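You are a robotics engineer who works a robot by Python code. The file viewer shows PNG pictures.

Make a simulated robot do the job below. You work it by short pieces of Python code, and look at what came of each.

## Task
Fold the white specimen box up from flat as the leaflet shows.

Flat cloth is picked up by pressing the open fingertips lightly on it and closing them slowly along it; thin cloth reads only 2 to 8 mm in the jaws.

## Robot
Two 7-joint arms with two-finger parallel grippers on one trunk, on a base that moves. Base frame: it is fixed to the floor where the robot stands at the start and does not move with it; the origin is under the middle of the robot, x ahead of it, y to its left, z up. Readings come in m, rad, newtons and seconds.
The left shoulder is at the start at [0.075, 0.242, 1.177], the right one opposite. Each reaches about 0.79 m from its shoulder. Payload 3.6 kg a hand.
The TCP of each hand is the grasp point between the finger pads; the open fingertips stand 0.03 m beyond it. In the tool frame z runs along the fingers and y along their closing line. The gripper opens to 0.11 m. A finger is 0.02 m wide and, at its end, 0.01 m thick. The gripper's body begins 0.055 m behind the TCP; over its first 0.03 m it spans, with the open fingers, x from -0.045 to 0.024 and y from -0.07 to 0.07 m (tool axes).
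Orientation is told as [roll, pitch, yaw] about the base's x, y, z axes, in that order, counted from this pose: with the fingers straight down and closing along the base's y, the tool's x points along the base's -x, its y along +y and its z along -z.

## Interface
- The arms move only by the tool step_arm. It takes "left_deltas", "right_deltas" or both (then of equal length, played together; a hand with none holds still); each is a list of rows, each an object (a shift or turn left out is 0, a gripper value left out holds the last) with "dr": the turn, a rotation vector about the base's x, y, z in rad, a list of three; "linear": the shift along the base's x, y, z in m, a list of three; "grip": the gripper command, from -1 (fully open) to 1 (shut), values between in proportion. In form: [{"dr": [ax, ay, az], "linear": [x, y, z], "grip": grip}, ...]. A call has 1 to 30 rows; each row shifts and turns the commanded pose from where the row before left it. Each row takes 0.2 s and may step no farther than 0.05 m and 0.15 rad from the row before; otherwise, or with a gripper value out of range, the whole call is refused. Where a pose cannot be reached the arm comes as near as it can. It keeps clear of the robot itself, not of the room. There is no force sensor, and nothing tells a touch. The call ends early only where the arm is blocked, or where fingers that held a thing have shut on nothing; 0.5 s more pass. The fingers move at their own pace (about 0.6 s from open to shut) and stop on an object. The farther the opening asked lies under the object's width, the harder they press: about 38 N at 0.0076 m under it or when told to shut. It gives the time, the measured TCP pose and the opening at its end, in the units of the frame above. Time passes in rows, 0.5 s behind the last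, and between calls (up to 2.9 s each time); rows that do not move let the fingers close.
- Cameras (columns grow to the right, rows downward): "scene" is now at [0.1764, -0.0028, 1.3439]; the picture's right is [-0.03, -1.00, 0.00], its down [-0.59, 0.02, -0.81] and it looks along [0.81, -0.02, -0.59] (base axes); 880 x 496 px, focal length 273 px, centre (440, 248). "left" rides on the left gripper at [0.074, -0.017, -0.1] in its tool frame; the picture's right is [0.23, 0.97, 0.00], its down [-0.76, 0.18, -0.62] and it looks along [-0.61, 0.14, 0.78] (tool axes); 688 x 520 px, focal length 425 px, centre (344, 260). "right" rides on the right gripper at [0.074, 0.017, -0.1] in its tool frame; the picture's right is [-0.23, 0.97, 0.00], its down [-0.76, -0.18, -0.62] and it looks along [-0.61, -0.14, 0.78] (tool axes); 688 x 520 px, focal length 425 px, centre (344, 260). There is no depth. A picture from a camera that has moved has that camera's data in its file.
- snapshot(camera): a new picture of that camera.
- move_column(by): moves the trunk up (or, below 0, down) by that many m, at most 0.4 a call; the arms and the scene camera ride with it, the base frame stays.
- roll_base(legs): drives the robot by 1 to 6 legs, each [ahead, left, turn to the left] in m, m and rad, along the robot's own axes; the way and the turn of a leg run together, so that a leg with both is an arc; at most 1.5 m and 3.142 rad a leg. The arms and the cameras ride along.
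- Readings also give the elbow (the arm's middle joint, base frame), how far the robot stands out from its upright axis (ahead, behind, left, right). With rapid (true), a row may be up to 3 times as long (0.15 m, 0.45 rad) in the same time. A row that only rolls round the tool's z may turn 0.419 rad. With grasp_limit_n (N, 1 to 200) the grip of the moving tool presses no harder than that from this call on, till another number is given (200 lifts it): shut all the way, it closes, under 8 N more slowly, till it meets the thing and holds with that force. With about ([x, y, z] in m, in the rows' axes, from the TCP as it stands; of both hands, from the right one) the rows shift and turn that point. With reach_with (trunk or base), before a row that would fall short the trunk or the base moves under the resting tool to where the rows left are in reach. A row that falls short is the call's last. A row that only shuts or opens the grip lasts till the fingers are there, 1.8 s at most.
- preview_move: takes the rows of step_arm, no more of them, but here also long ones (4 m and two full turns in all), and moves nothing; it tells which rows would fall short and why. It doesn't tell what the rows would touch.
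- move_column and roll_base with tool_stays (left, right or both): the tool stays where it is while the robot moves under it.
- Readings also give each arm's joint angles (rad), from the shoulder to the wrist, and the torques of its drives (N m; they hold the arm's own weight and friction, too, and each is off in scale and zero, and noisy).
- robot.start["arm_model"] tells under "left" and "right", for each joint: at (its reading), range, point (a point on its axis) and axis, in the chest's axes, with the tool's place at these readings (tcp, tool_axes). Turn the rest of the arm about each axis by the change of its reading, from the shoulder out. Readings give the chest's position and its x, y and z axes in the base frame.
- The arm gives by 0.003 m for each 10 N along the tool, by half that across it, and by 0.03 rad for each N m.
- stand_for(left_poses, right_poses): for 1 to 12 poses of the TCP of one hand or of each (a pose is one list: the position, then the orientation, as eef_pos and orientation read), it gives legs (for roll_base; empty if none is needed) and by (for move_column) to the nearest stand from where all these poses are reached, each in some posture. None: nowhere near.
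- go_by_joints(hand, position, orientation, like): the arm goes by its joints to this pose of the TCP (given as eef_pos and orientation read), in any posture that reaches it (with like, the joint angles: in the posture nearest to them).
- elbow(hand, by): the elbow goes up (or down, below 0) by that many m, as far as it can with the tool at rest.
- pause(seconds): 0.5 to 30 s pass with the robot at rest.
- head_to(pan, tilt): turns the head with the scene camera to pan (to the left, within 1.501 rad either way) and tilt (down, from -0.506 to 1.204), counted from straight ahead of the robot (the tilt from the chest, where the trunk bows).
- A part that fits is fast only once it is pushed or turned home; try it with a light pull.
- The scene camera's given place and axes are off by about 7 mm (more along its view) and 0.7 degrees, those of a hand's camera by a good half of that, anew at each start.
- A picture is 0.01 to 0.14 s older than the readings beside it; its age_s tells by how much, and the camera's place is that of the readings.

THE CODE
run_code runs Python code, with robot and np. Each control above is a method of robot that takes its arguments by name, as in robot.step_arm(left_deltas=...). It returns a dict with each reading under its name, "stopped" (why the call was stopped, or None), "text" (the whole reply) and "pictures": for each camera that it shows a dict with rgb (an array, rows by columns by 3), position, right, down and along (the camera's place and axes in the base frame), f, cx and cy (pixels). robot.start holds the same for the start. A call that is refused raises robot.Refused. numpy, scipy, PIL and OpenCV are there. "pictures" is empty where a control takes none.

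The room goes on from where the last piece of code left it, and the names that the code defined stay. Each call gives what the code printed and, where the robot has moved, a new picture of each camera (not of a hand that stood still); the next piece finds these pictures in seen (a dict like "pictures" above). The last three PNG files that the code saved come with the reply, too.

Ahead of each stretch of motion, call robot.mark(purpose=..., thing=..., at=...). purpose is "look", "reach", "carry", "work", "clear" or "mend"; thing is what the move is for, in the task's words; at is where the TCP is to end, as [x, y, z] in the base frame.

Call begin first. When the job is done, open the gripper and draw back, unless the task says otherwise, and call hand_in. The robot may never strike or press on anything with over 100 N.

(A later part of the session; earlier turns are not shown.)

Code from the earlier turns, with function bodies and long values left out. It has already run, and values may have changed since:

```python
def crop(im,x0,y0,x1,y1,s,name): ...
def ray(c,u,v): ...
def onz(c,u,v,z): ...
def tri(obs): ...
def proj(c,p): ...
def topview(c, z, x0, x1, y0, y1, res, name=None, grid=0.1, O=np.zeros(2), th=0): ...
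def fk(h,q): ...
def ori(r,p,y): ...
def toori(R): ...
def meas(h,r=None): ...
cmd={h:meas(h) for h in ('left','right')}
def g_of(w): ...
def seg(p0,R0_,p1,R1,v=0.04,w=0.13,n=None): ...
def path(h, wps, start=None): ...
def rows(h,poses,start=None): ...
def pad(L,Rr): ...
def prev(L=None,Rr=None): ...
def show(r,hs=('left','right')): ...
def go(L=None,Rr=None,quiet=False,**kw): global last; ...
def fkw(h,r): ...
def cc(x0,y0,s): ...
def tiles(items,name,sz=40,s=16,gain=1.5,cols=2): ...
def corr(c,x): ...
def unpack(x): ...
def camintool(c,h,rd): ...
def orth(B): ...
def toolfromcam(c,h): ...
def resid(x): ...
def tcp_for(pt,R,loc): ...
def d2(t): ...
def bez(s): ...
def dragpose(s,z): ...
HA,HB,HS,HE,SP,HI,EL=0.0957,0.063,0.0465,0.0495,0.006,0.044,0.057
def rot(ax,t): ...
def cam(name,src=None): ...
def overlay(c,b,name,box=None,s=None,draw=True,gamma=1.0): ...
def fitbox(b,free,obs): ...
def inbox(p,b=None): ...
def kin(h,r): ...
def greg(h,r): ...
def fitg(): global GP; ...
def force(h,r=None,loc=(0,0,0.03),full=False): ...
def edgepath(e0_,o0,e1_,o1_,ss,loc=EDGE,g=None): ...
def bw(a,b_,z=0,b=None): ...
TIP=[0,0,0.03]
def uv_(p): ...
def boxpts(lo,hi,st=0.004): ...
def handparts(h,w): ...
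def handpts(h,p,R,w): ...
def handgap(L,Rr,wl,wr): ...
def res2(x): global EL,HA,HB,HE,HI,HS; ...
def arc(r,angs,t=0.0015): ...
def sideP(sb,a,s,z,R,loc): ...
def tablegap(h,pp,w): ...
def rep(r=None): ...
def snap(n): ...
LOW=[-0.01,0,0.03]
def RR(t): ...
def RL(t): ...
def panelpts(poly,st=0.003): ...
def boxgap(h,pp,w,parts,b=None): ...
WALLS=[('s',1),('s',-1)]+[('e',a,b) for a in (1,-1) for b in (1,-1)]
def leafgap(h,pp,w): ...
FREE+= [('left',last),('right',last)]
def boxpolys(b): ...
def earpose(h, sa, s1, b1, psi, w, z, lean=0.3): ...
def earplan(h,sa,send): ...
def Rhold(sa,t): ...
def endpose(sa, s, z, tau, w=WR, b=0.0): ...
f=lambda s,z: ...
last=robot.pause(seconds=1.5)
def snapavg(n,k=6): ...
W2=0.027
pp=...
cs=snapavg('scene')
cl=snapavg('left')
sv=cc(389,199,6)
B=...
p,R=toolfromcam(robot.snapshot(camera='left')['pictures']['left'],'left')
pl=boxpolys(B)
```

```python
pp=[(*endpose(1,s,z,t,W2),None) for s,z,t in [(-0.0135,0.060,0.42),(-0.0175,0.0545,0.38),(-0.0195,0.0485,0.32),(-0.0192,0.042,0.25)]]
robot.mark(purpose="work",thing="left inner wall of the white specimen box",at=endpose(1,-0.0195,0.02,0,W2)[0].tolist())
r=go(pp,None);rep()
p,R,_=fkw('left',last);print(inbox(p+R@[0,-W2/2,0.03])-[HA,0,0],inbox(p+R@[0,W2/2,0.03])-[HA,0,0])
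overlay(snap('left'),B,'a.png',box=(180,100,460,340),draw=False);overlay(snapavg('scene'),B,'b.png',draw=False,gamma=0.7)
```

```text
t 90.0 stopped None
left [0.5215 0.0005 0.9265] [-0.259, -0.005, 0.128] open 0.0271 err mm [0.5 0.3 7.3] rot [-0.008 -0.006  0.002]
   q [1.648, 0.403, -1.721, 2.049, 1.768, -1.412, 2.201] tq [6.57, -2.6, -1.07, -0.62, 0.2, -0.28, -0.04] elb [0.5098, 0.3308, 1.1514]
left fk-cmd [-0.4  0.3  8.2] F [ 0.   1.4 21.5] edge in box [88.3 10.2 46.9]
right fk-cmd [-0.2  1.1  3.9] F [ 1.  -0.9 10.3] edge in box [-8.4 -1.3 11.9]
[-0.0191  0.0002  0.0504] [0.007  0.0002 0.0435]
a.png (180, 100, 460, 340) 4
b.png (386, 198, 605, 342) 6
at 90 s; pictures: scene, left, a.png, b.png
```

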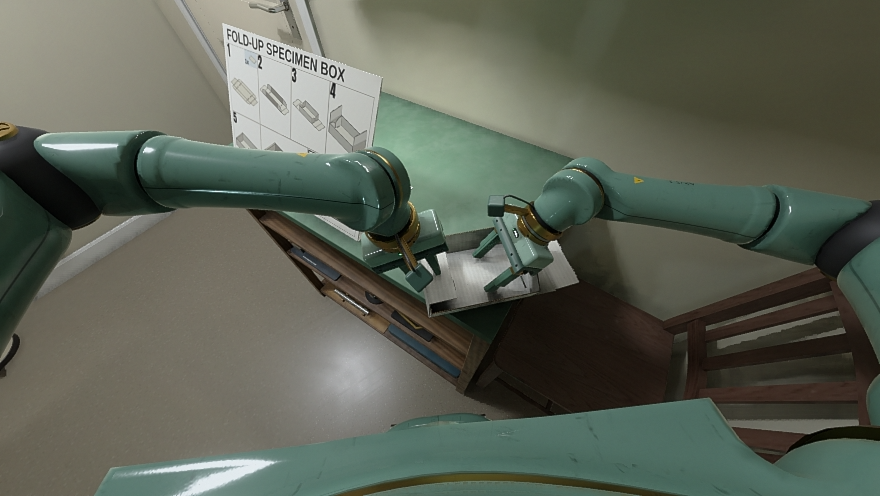

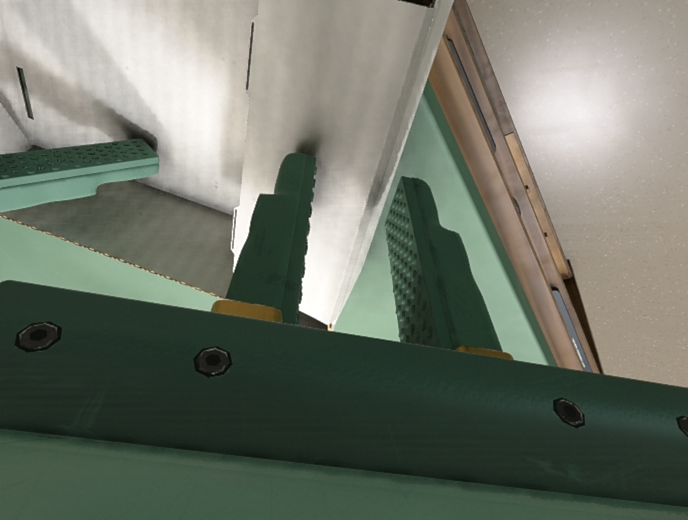

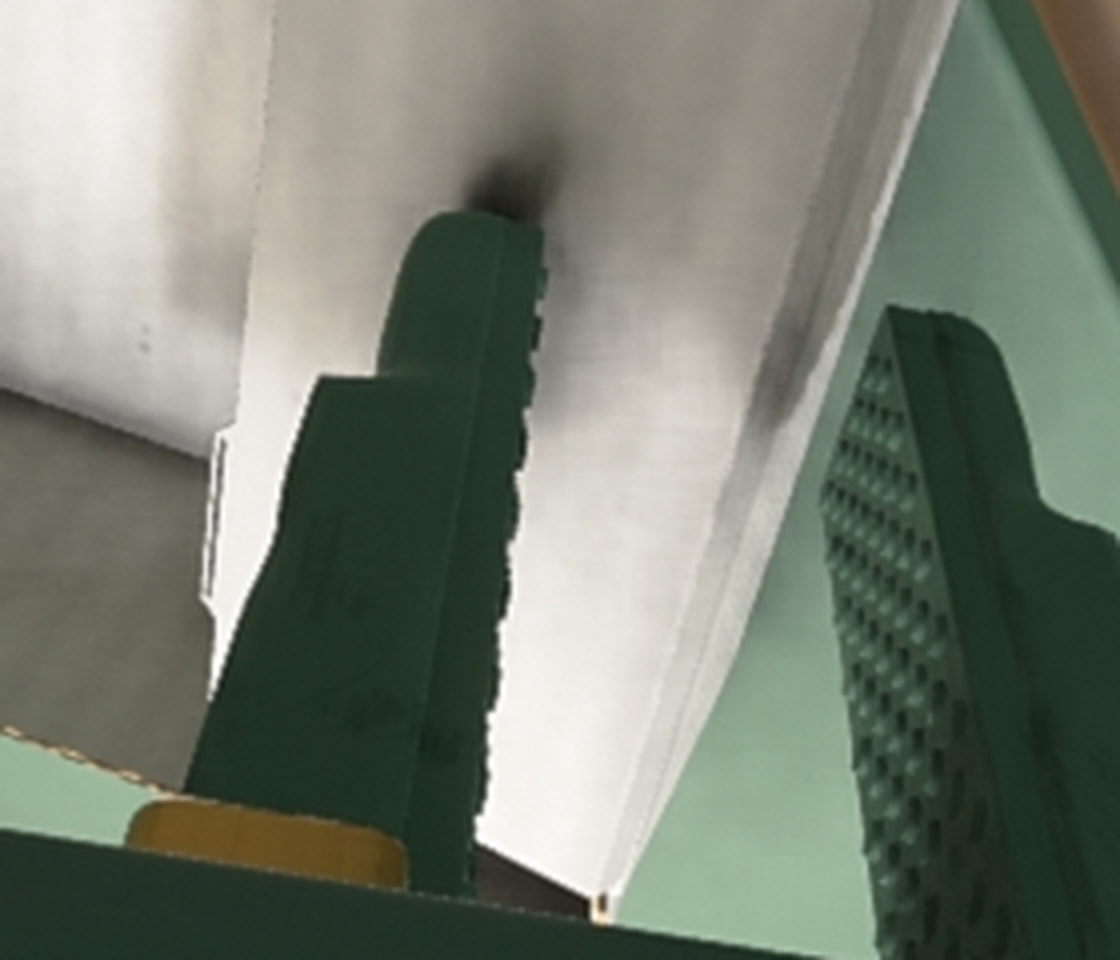

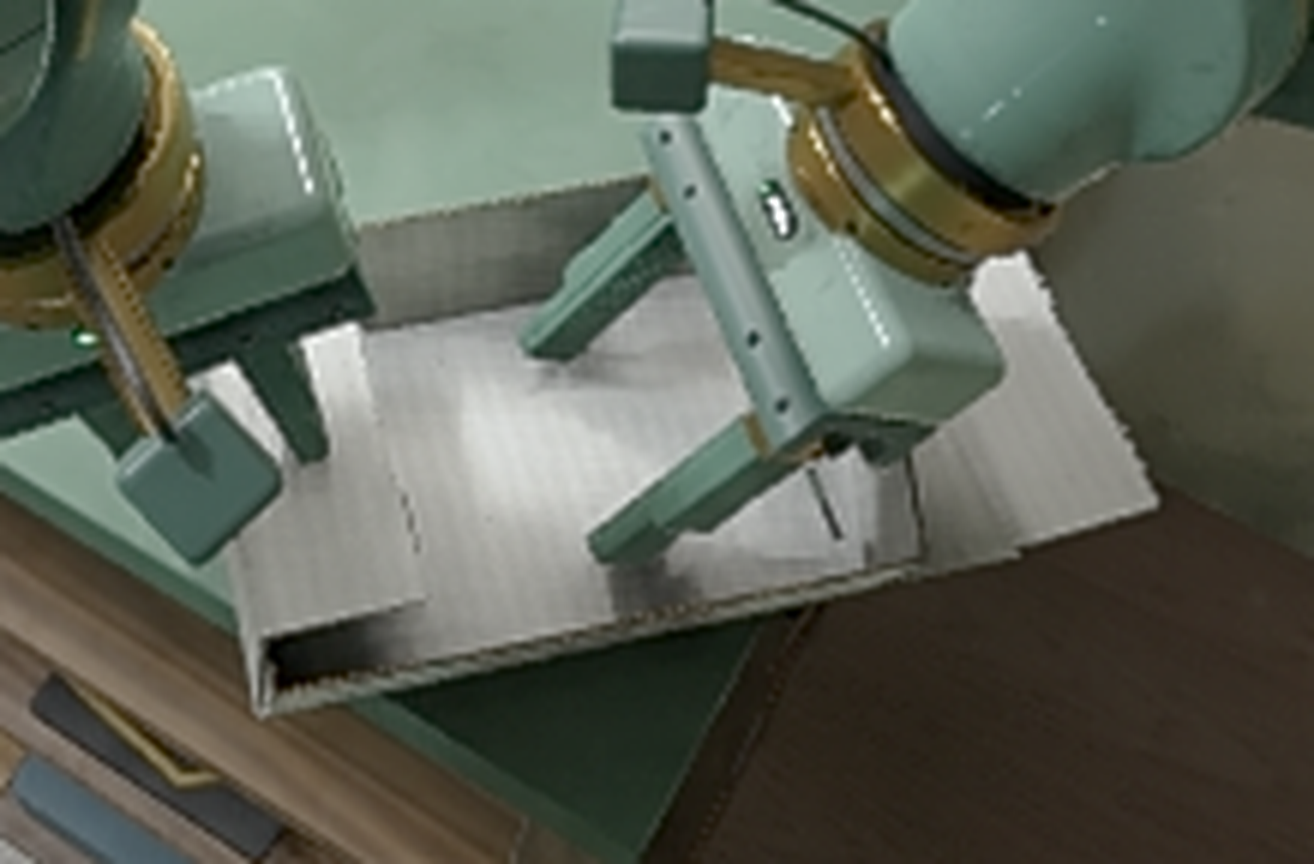

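```python
print(force('left',last,[0,-W2/2,0.03],True))
ppL=[(*endpose(1,s,z,t,W2),None) for s,z,t in [(-0.018,0.049,0.31),(-0.0162,0.0535,0.36)]]
Rk=Rhold(-1,0.08);WK=0.03
ppR=[(*cmd['right'],None)]+path('right',[(tcp_for(bw(-0.04,0,0.04),Rhold(-1,0.5),LOW),Rhold(-1,0.5),dict(n=2,g=g_of(WK))),(tcp_for(bw(-0.066,0,0.061),Rhold(-1,0.3),TIP),Rhold(-1,0.3),dict(n=2)),(tcp_for(bw(-0.103,0,0.058),Rk,TIP),Rk,dict(n=3))])
print(boxgap('right',ppR,[0.064,0.064,0.05]+[WK]*5,WALLS),handgap(ppL,ppR,W2,WK))
robot.mark(purpose="mend",thing="long sides of the white specimen box, by the right ears",at=tcp_for(bw(-0.103,0,0.031),Rk,TIP).tolist())
r=go(ppL,ppR);rep()
overlay(snap('right'),B,'a.png');overlay(snapavg('scene'),B,'b.png',draw=False,gamma=0.7)
```

```text
[-2.1041 11.2363 22.2935 -1.7312 -0.4437  0.1722]
[ 3 24 37 42 30 19 13 13] [58 70 80 85 89 87 85 83]
t 92.5 stopped None
left [0.5205 0.0041 0.9257] [-0.355, 0.003, 0.125] open 0.0269 err mm [ 0.2 -1.8 -2.6] rot [ 0.005  0.004 -0.001]
   q [1.597, 0.483, -1.686, 2.105, 1.688, -1.333, 2.152] tq [12.81, -1.02, 5.96, 0.36, -0.06, 0.12, 0.01] elb [0.502, 0.3563, 1.1362]
right [ 0.5458 -0.1986  0.9361] [-0.003, 0.084, -1.445] open 0.03 err mm [-0.4  0.6 -3.3] rot [0.004 0.003 0.   ]
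   q [1.618, 0.925, -1.621, 2.154, -2.178, 1.703, -0.979] tq [12.8, -0.15, 6.15, -0.3, -0.2, 0.01, -0.04] elb [0.4262, -0.4784, 1.1526]
left fk-cmd [-0.  -2.3 -1.4] F [-0.1 -2.  -0.8] edge in box [88.5 10.3 47.3]
right fk-cmd [-0.3 -0.8 -1.7] F [ 1.1  0.4 -2.3] edge in box [-93.7   0.5  57.2]
a.png (0, 0, 688, 400) 2
b.png (386, 198, 605, 343) 6
at 92 s; pictures: scene, right, left, a.png, b.png
```

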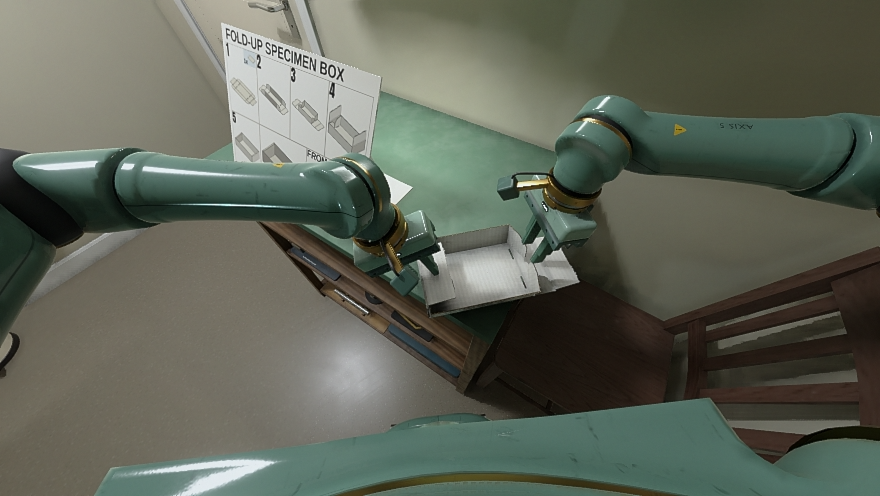

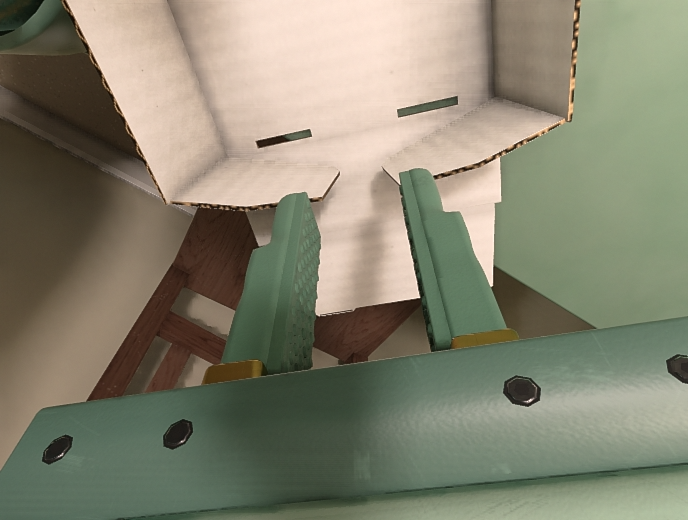

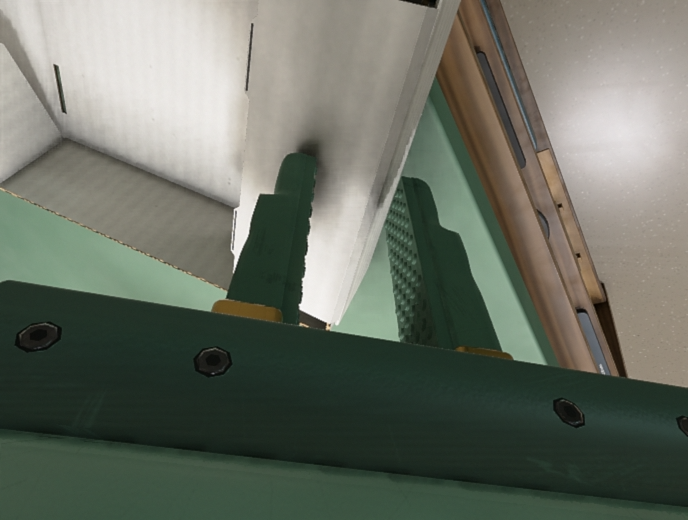

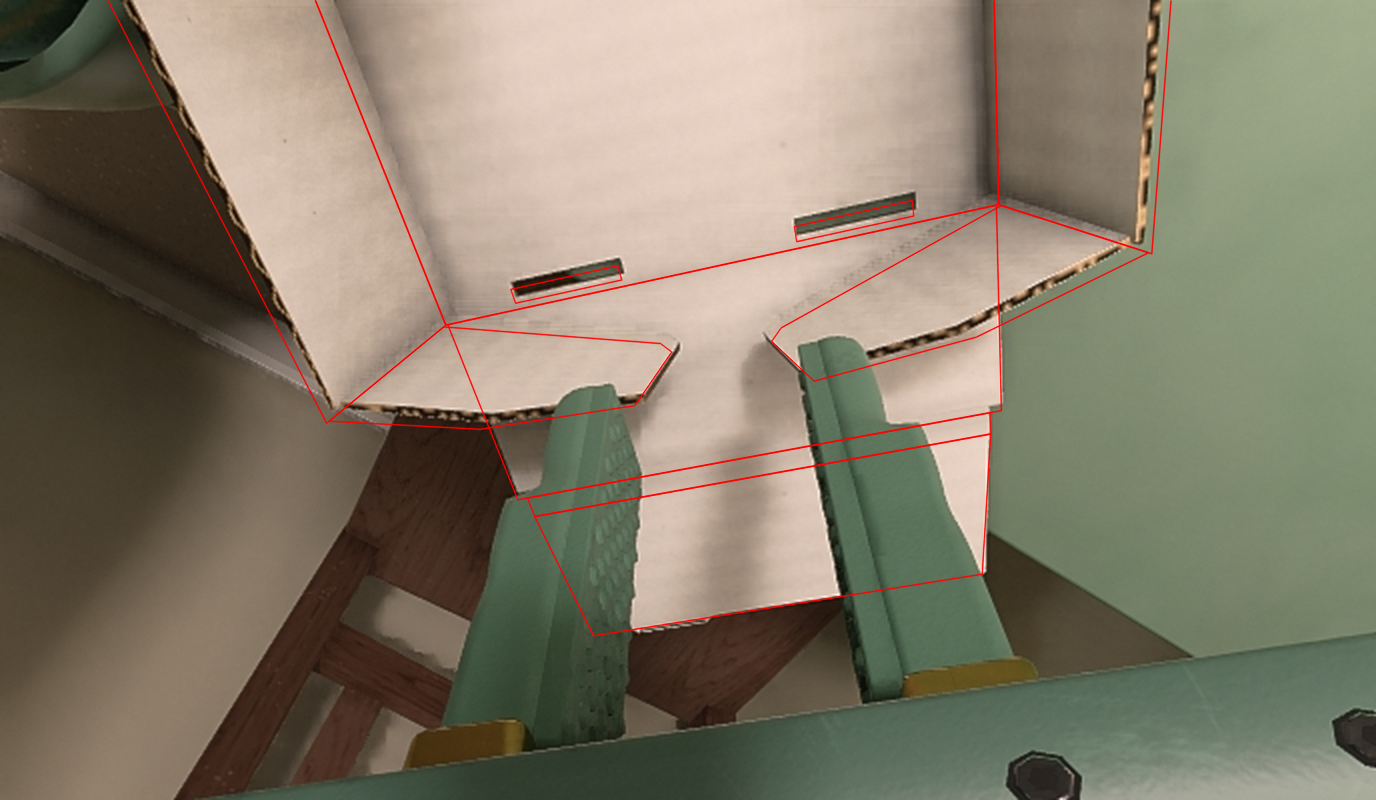

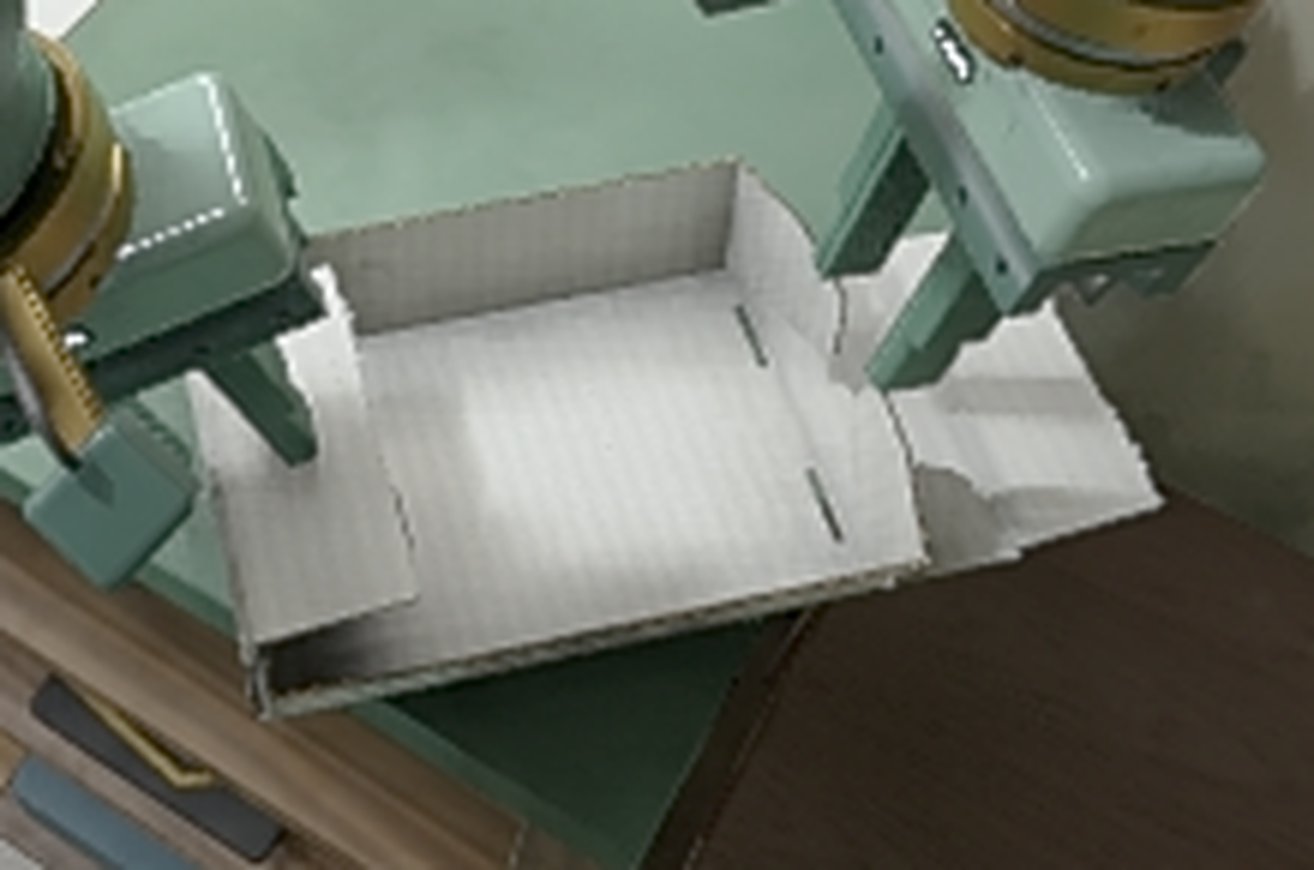

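```python
FREE.append(('right',last));fitg()
cmd['right']=(cmd['right'][0]+[0,0,-0.002],cmd['right'][1]);cmd['left']=(cmd['left'][0]+[0,-0.001,-0.0015],cmd['left'][1])
B['y']+=0.001
pp=[(tcp_for(bw(-0.1035,0,z),Rk,TIP),Rk,g) for z,g in [(0.045,g_of(0.024)),(0.039,g_of(0.02)),(0.034,g_of(0.016)),(0.031,None)]]
r=go(None,pp);rep()
B.update({('s',1):np.radians(90),('s',-1):np.radians(90)})
overlay(snap('right'),B,'a.png');overlay(snapavg('scene'),B,'b.png',draw=False,gamma=0.7);overlay(snap('left'),B,'c.png',box=(150,0,500,340),draw=False)
```

```text
t 93.6 stopped None
right [ 0.5478 -0.1985  0.9204] [0.003, 0.079, -1.446] open 0.0129 err mm [1.5 0.2 8. ] rot [-0.001 -0.003 -0.001]
   q [1.581, 0.915, -1.637, 2.136, -2.211, 1.67, -0.967] tq [5.64, -1.05, 0.31, -0.07, -0.04, -0.49, 0.02] elb [0.4295, -0.4749, 1.1437]
left fk-cmd [-0.4 -0.6  0. ] F [ 1.  -1.4 -0.3] edge in box [88.4 10.8 47.2]
right fk-cmd [ 1.4 -0.2  8.3] F [ 0.8 -4.8 20.1] edge in box [-93.9  -1.4  40.1]
a.png (0, 0, 688, 400) 2
b.png (385, 203, 604, 342) 6
c.png (150, 0, 500, 340) 3
at 94 s; pictures: scene, right, a.png, b.png, c.png
```

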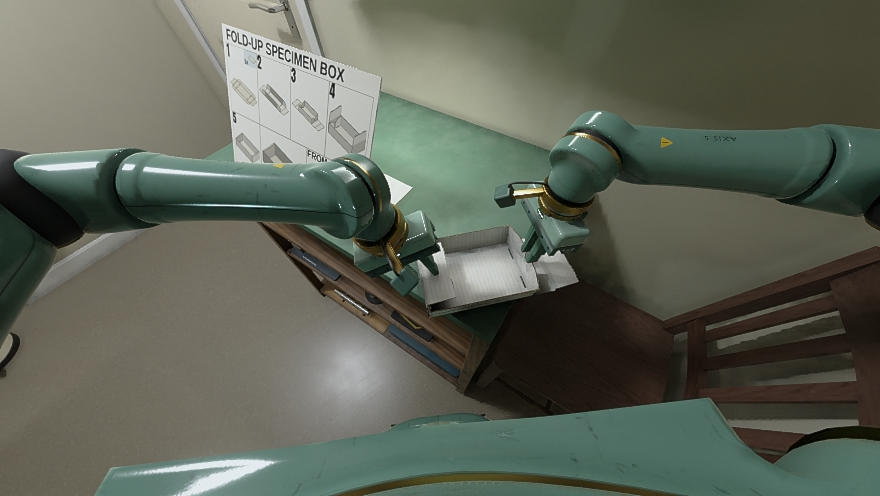

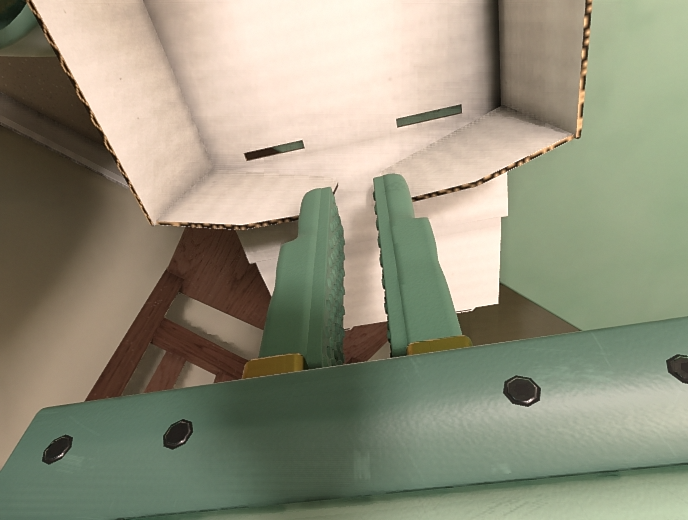

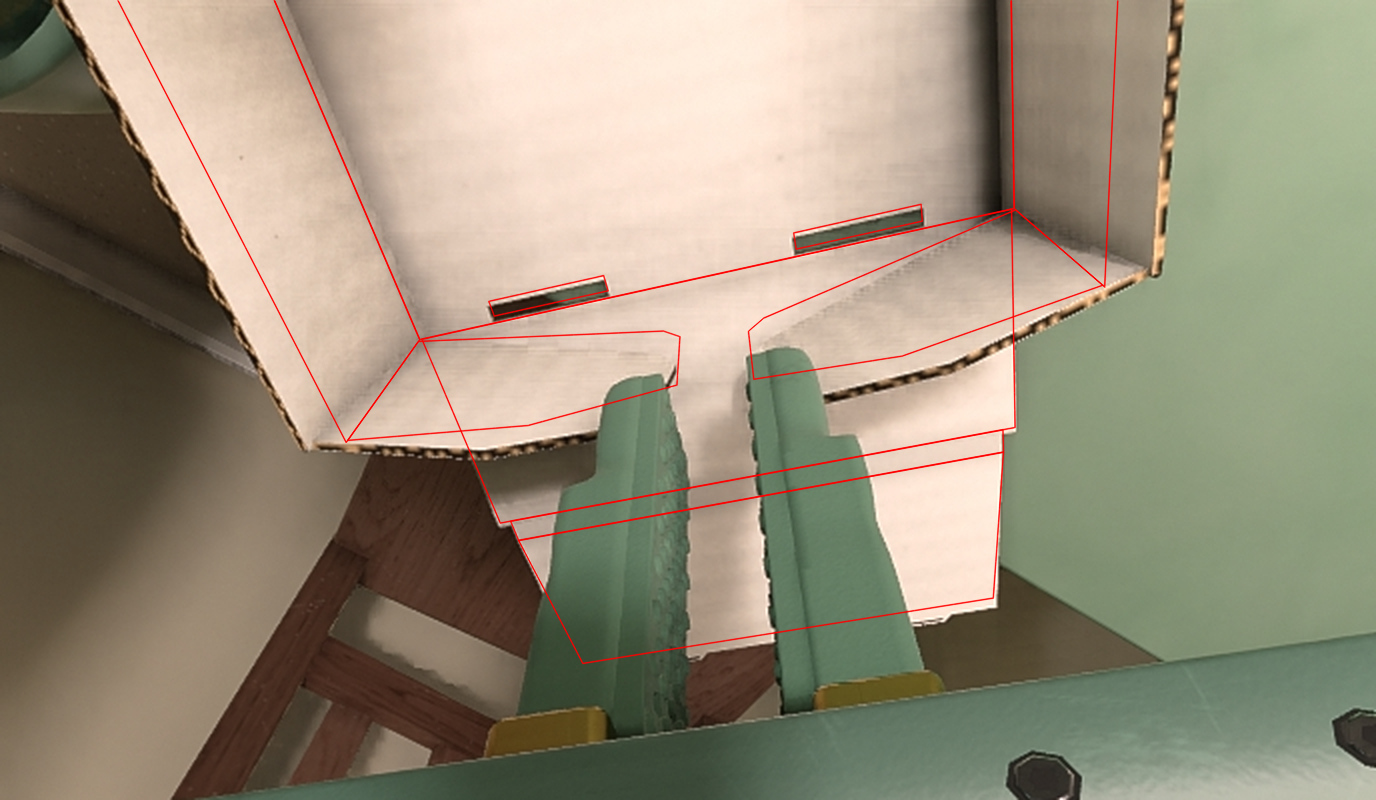

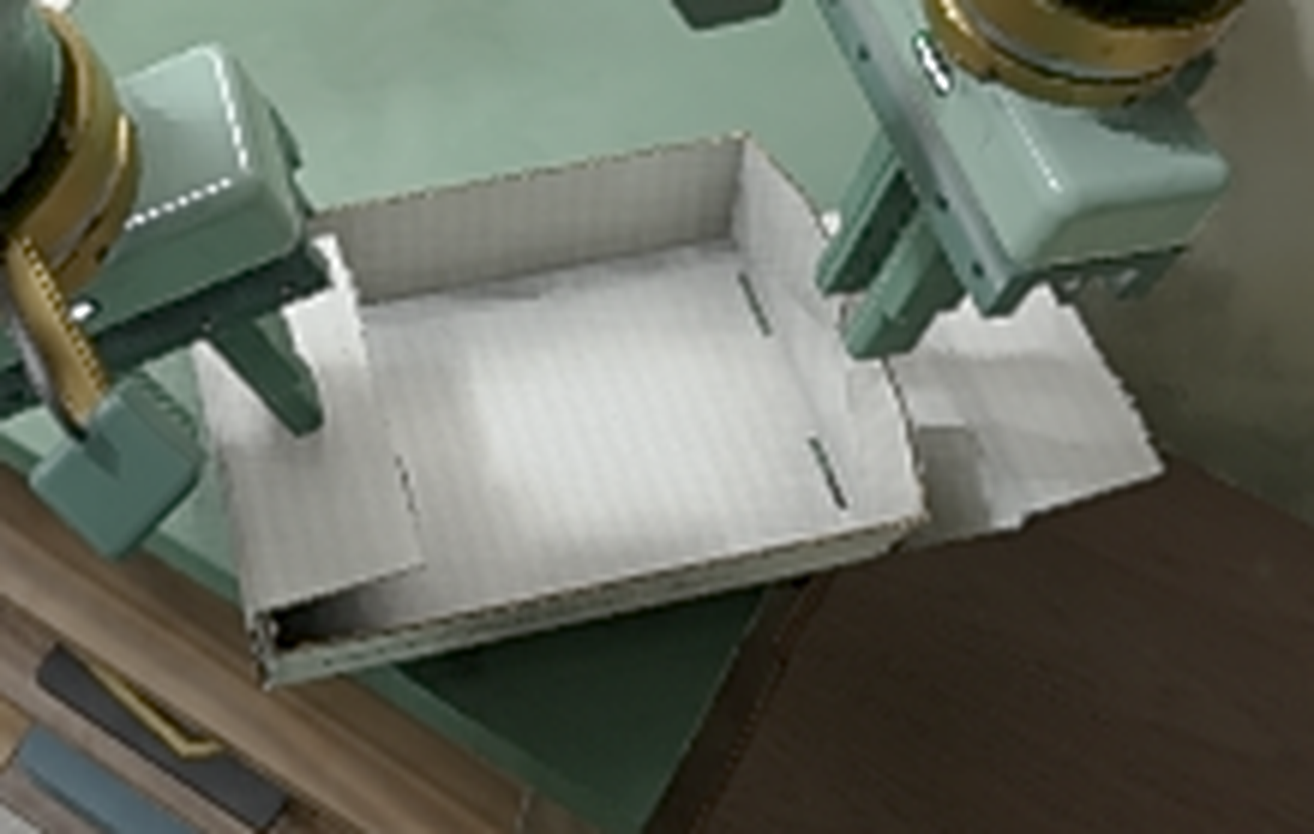

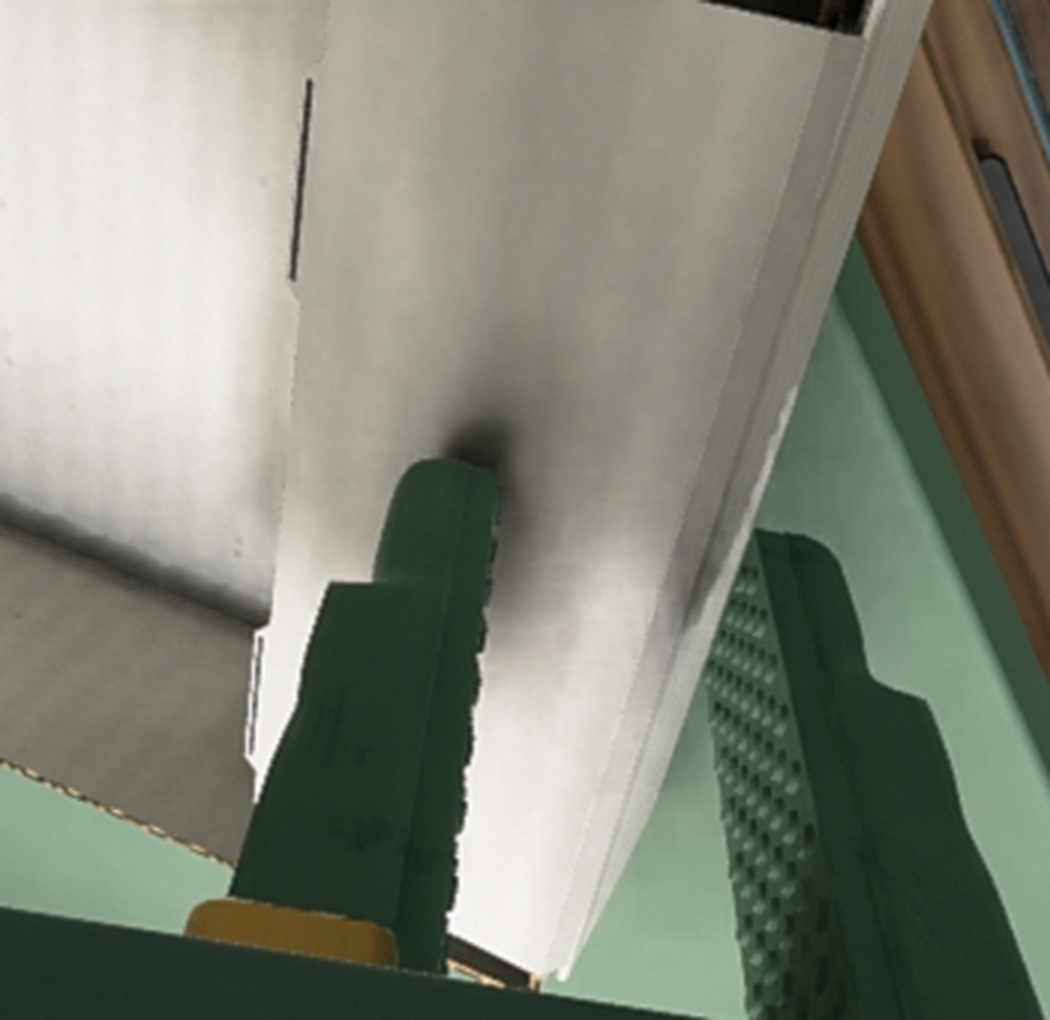

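```python
r=go(None,[(cmd['right'][0]+[0,0,0.0005],Rk,1.0),(cmd['right'][0]+[0,0,-0.001],Rk,None)]);rep()
overlay(snap('right'),B,'a.png');overlay(snapavg('scene'),B,'b.png',draw=False,gamma=0.7);overlay(snap('left'),B,'c.png',box=(150,0,500,340),draw=False)
```

```text
t 94.6 stopped None
right [ 0.548  -0.1995  0.9137] [0.002, 0.076, -1.448] open 0.0001 err mm [ 1.7 -0.8  2.3] rot [-0.004 -0.002 -0.003]
   q [1.569, 0.913, -1.646, 2.133, -2.225, 1.658, -0.958] tq [10.26, -0.16, 4.58, -0.08, -0.18, -0.47, -0.03] elb [0.4292, -0.4758, 1.1428]
left fk-cmd [-0.2 -1.8 -0.1] F [ 0.7 -1.2 -0.3] edge in box [87.1 10.7 47.1]
right fk-cmd [ 1.2 -2.   1.8] F [ 0.2 -2.9  5.5] edge in box [-95.7  -1.   32.6]
a.png (0, 0, 688, 400) 2
b.png (385, 203, 604, 343) 6
c.png (150, 0, 500, 340) 3
at 95 s; pictures: scene, right, a.png, b.png, c.png
```

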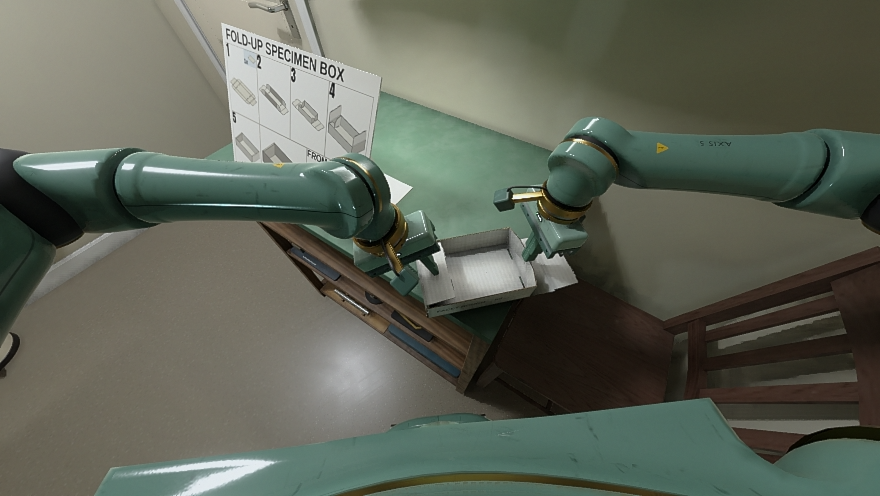

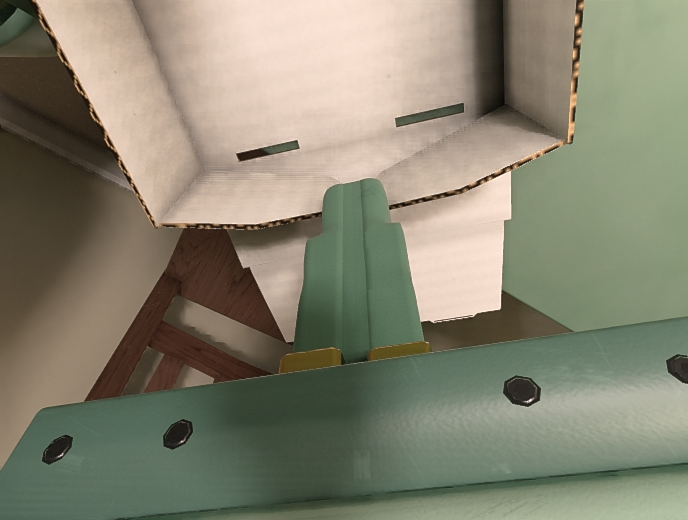

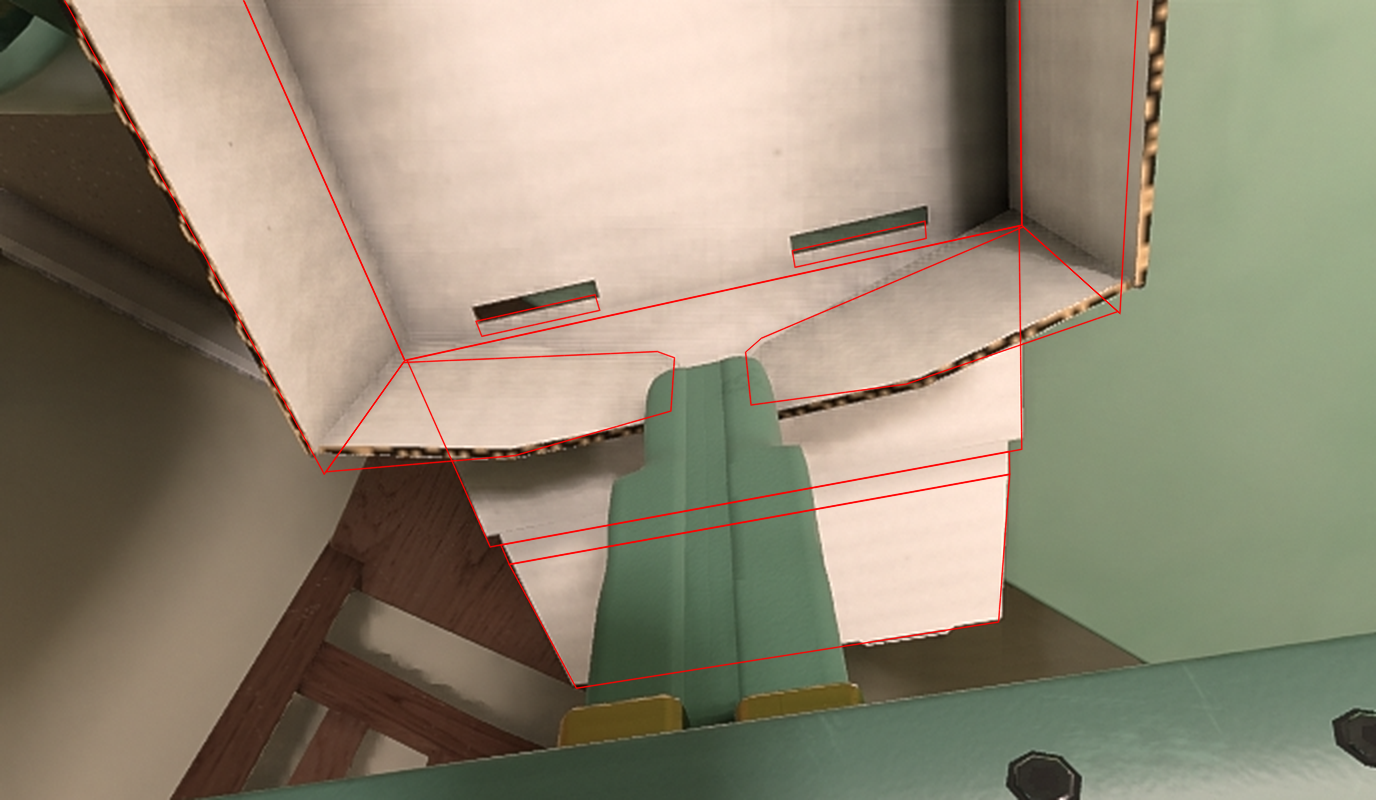

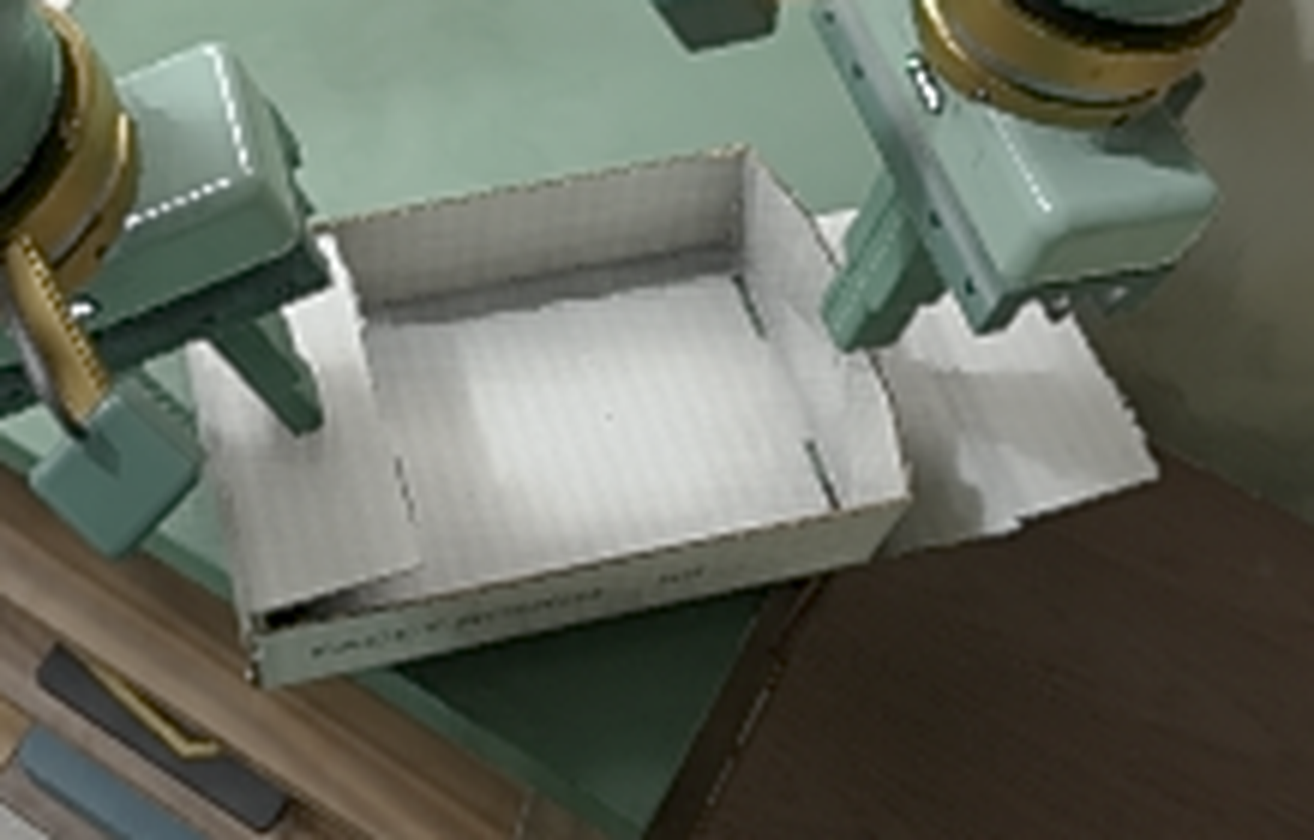

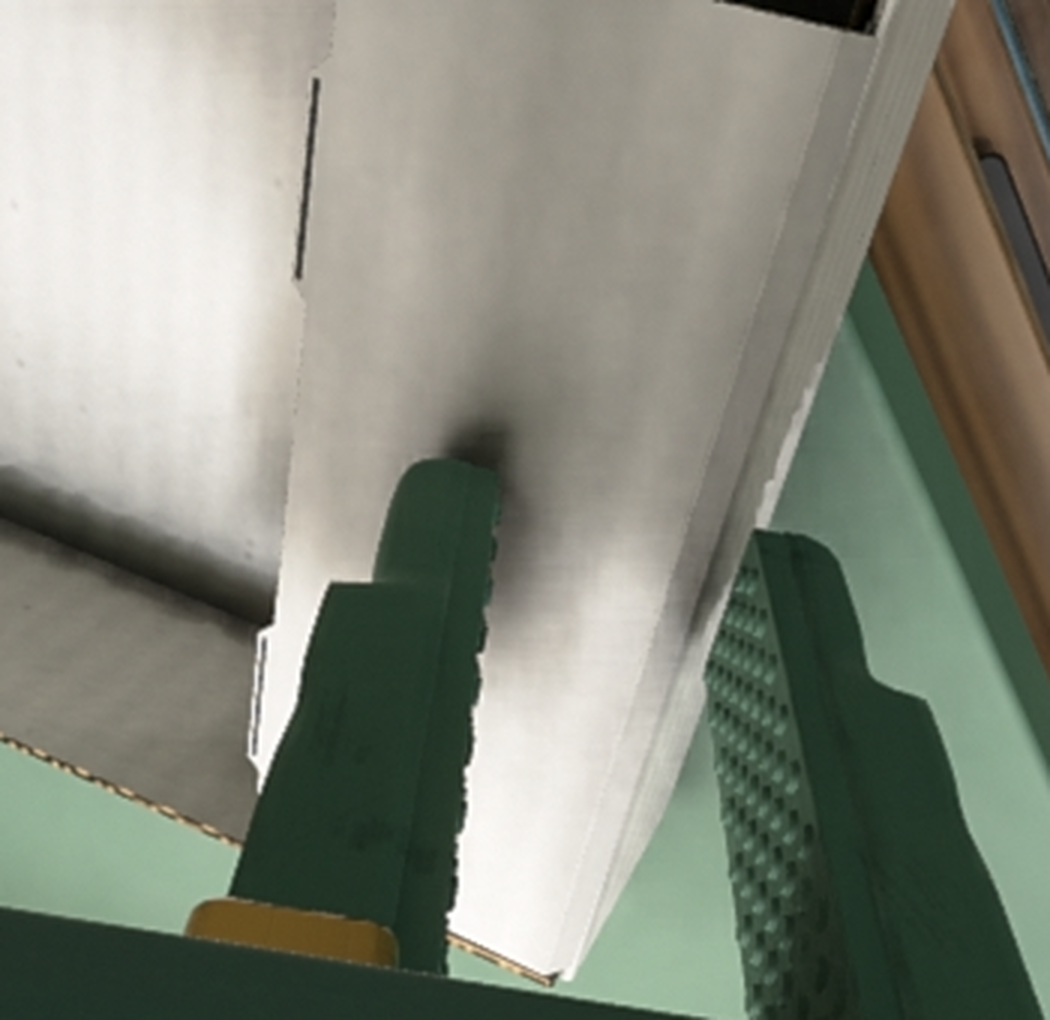

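```python
cs=snapavg('scene');cl=snap('left');cr=snap('right');sv=cc(385,203,6);lv=cc(150,0,3)
B.update({('p',1):0.8,('i',1):0.7})
B=fitbox(B,['x','y','th',('s',1),('s',-1),('w',1),('p',1),('i',1)],[(cs,('slot',-1,-1),1,sv(737,278)),(cs,('s',1),1,sv(258,632)),(cs,('s',1),2,sv(910,495)),(cs,('s',-1),2,sv(745,148)),(cs,('i',1),1,sv(425,562)),(cl,('s',-1),1,lv(553,983)),(cl,('w',1),2,lv(567,980)),(cr,('slot',-1,1),1,(236,154)),(cr,('slot',-1,-1),1,(463.5,103)),(cr,('s',1),2,(157,227)),(cr,('s',-1),2,(570,143))])
def tips(h,w):
    p,R,_=fkw(h,last);sa=1 if h=='left' else -1
    print('inner/outer pad corner (s,b,z) mm',*[np.round(((inbox(p+R@[0,k*sa*w/2,0.03]))*[sa,1,1]-[HA,0,0])*1000,1) for k in (-1,1)])
tips('left',W2)
pp=[(*endpose(1,s,z,t,W2),None) for s,z,t in [(-0.0195,0.048,0.31),(-0.0188,0.041,0.25)]]
robot.mark(purpose="work",thing="left inner wall of the white specimen box",at=endpose(1,-0.0195,0.02,0,W2)[0].tolist())
r=go(pp,None);rep();tips('left',W2)
overlay(snapavg('scene'),B,'b.png',draw=False,gamma=0.7);overlay(snap('left'),B,'c.png',box=(150,0,500,340),draw=False)
```

```text
{'x': 0.5327, 'y': -0.0905, 'th': 1.6959, ('s', 1): np.float64(89.8), ('s', -1): np.float64(86.6), ('w', 1): np.float64(88.5), ('p', 1): np.float64(78.7), ('i', 1): np.float64(8.3)} res [-0.9  0.2 -0.8  0.4  0.5  0.3  1.1 -0.2 -0.2  0.   2.3 -0.6 -1.   2.3
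 -0.6 -0.8 -1.4 -0.9  0.5  1.9  0.8  1.2]
inner/outer pad corner (s,b,z) mm [-23.    0.9  51.8] [ 2.3  0.9 42.4]
t 95.3 stopped None
left [0.5213 0.0053 0.9178] [-0.244, -0.002, 0.125] open 0.027 err mm [ 0.5  0.5 -0.4] rot [ 0.006 -0.001 -0.   ]
   q [1.641, 0.41, -1.737, 2.054, 1.754, -1.412, 2.201] tq [13.44, -1.04, 5.36, -0.13, 0.02, -0.12, 0.07] elb [0.5119, 0.335, 1.147]
left fk-cmd [ 0.1 -1.3 -0.5] F [ 0.1 -2.8 -0.2] edge in box [87.4 10.  37.1]
right fk-cmd [ 1.6 -2.3  1.7] F [ 0.3 -3.6  4.7] edge in box [-99.3  -1.4  32.5]
inner/outer pad corner (s,b,z) mm [-19.9  -0.1  40.4] [ 6.3 -0.  33.9]
b.png (388, 202, 603, 343) 6
c.png (150, 0, 500, 340) 3
at 95 s; pictures: scene, left, b.png, c.png
```

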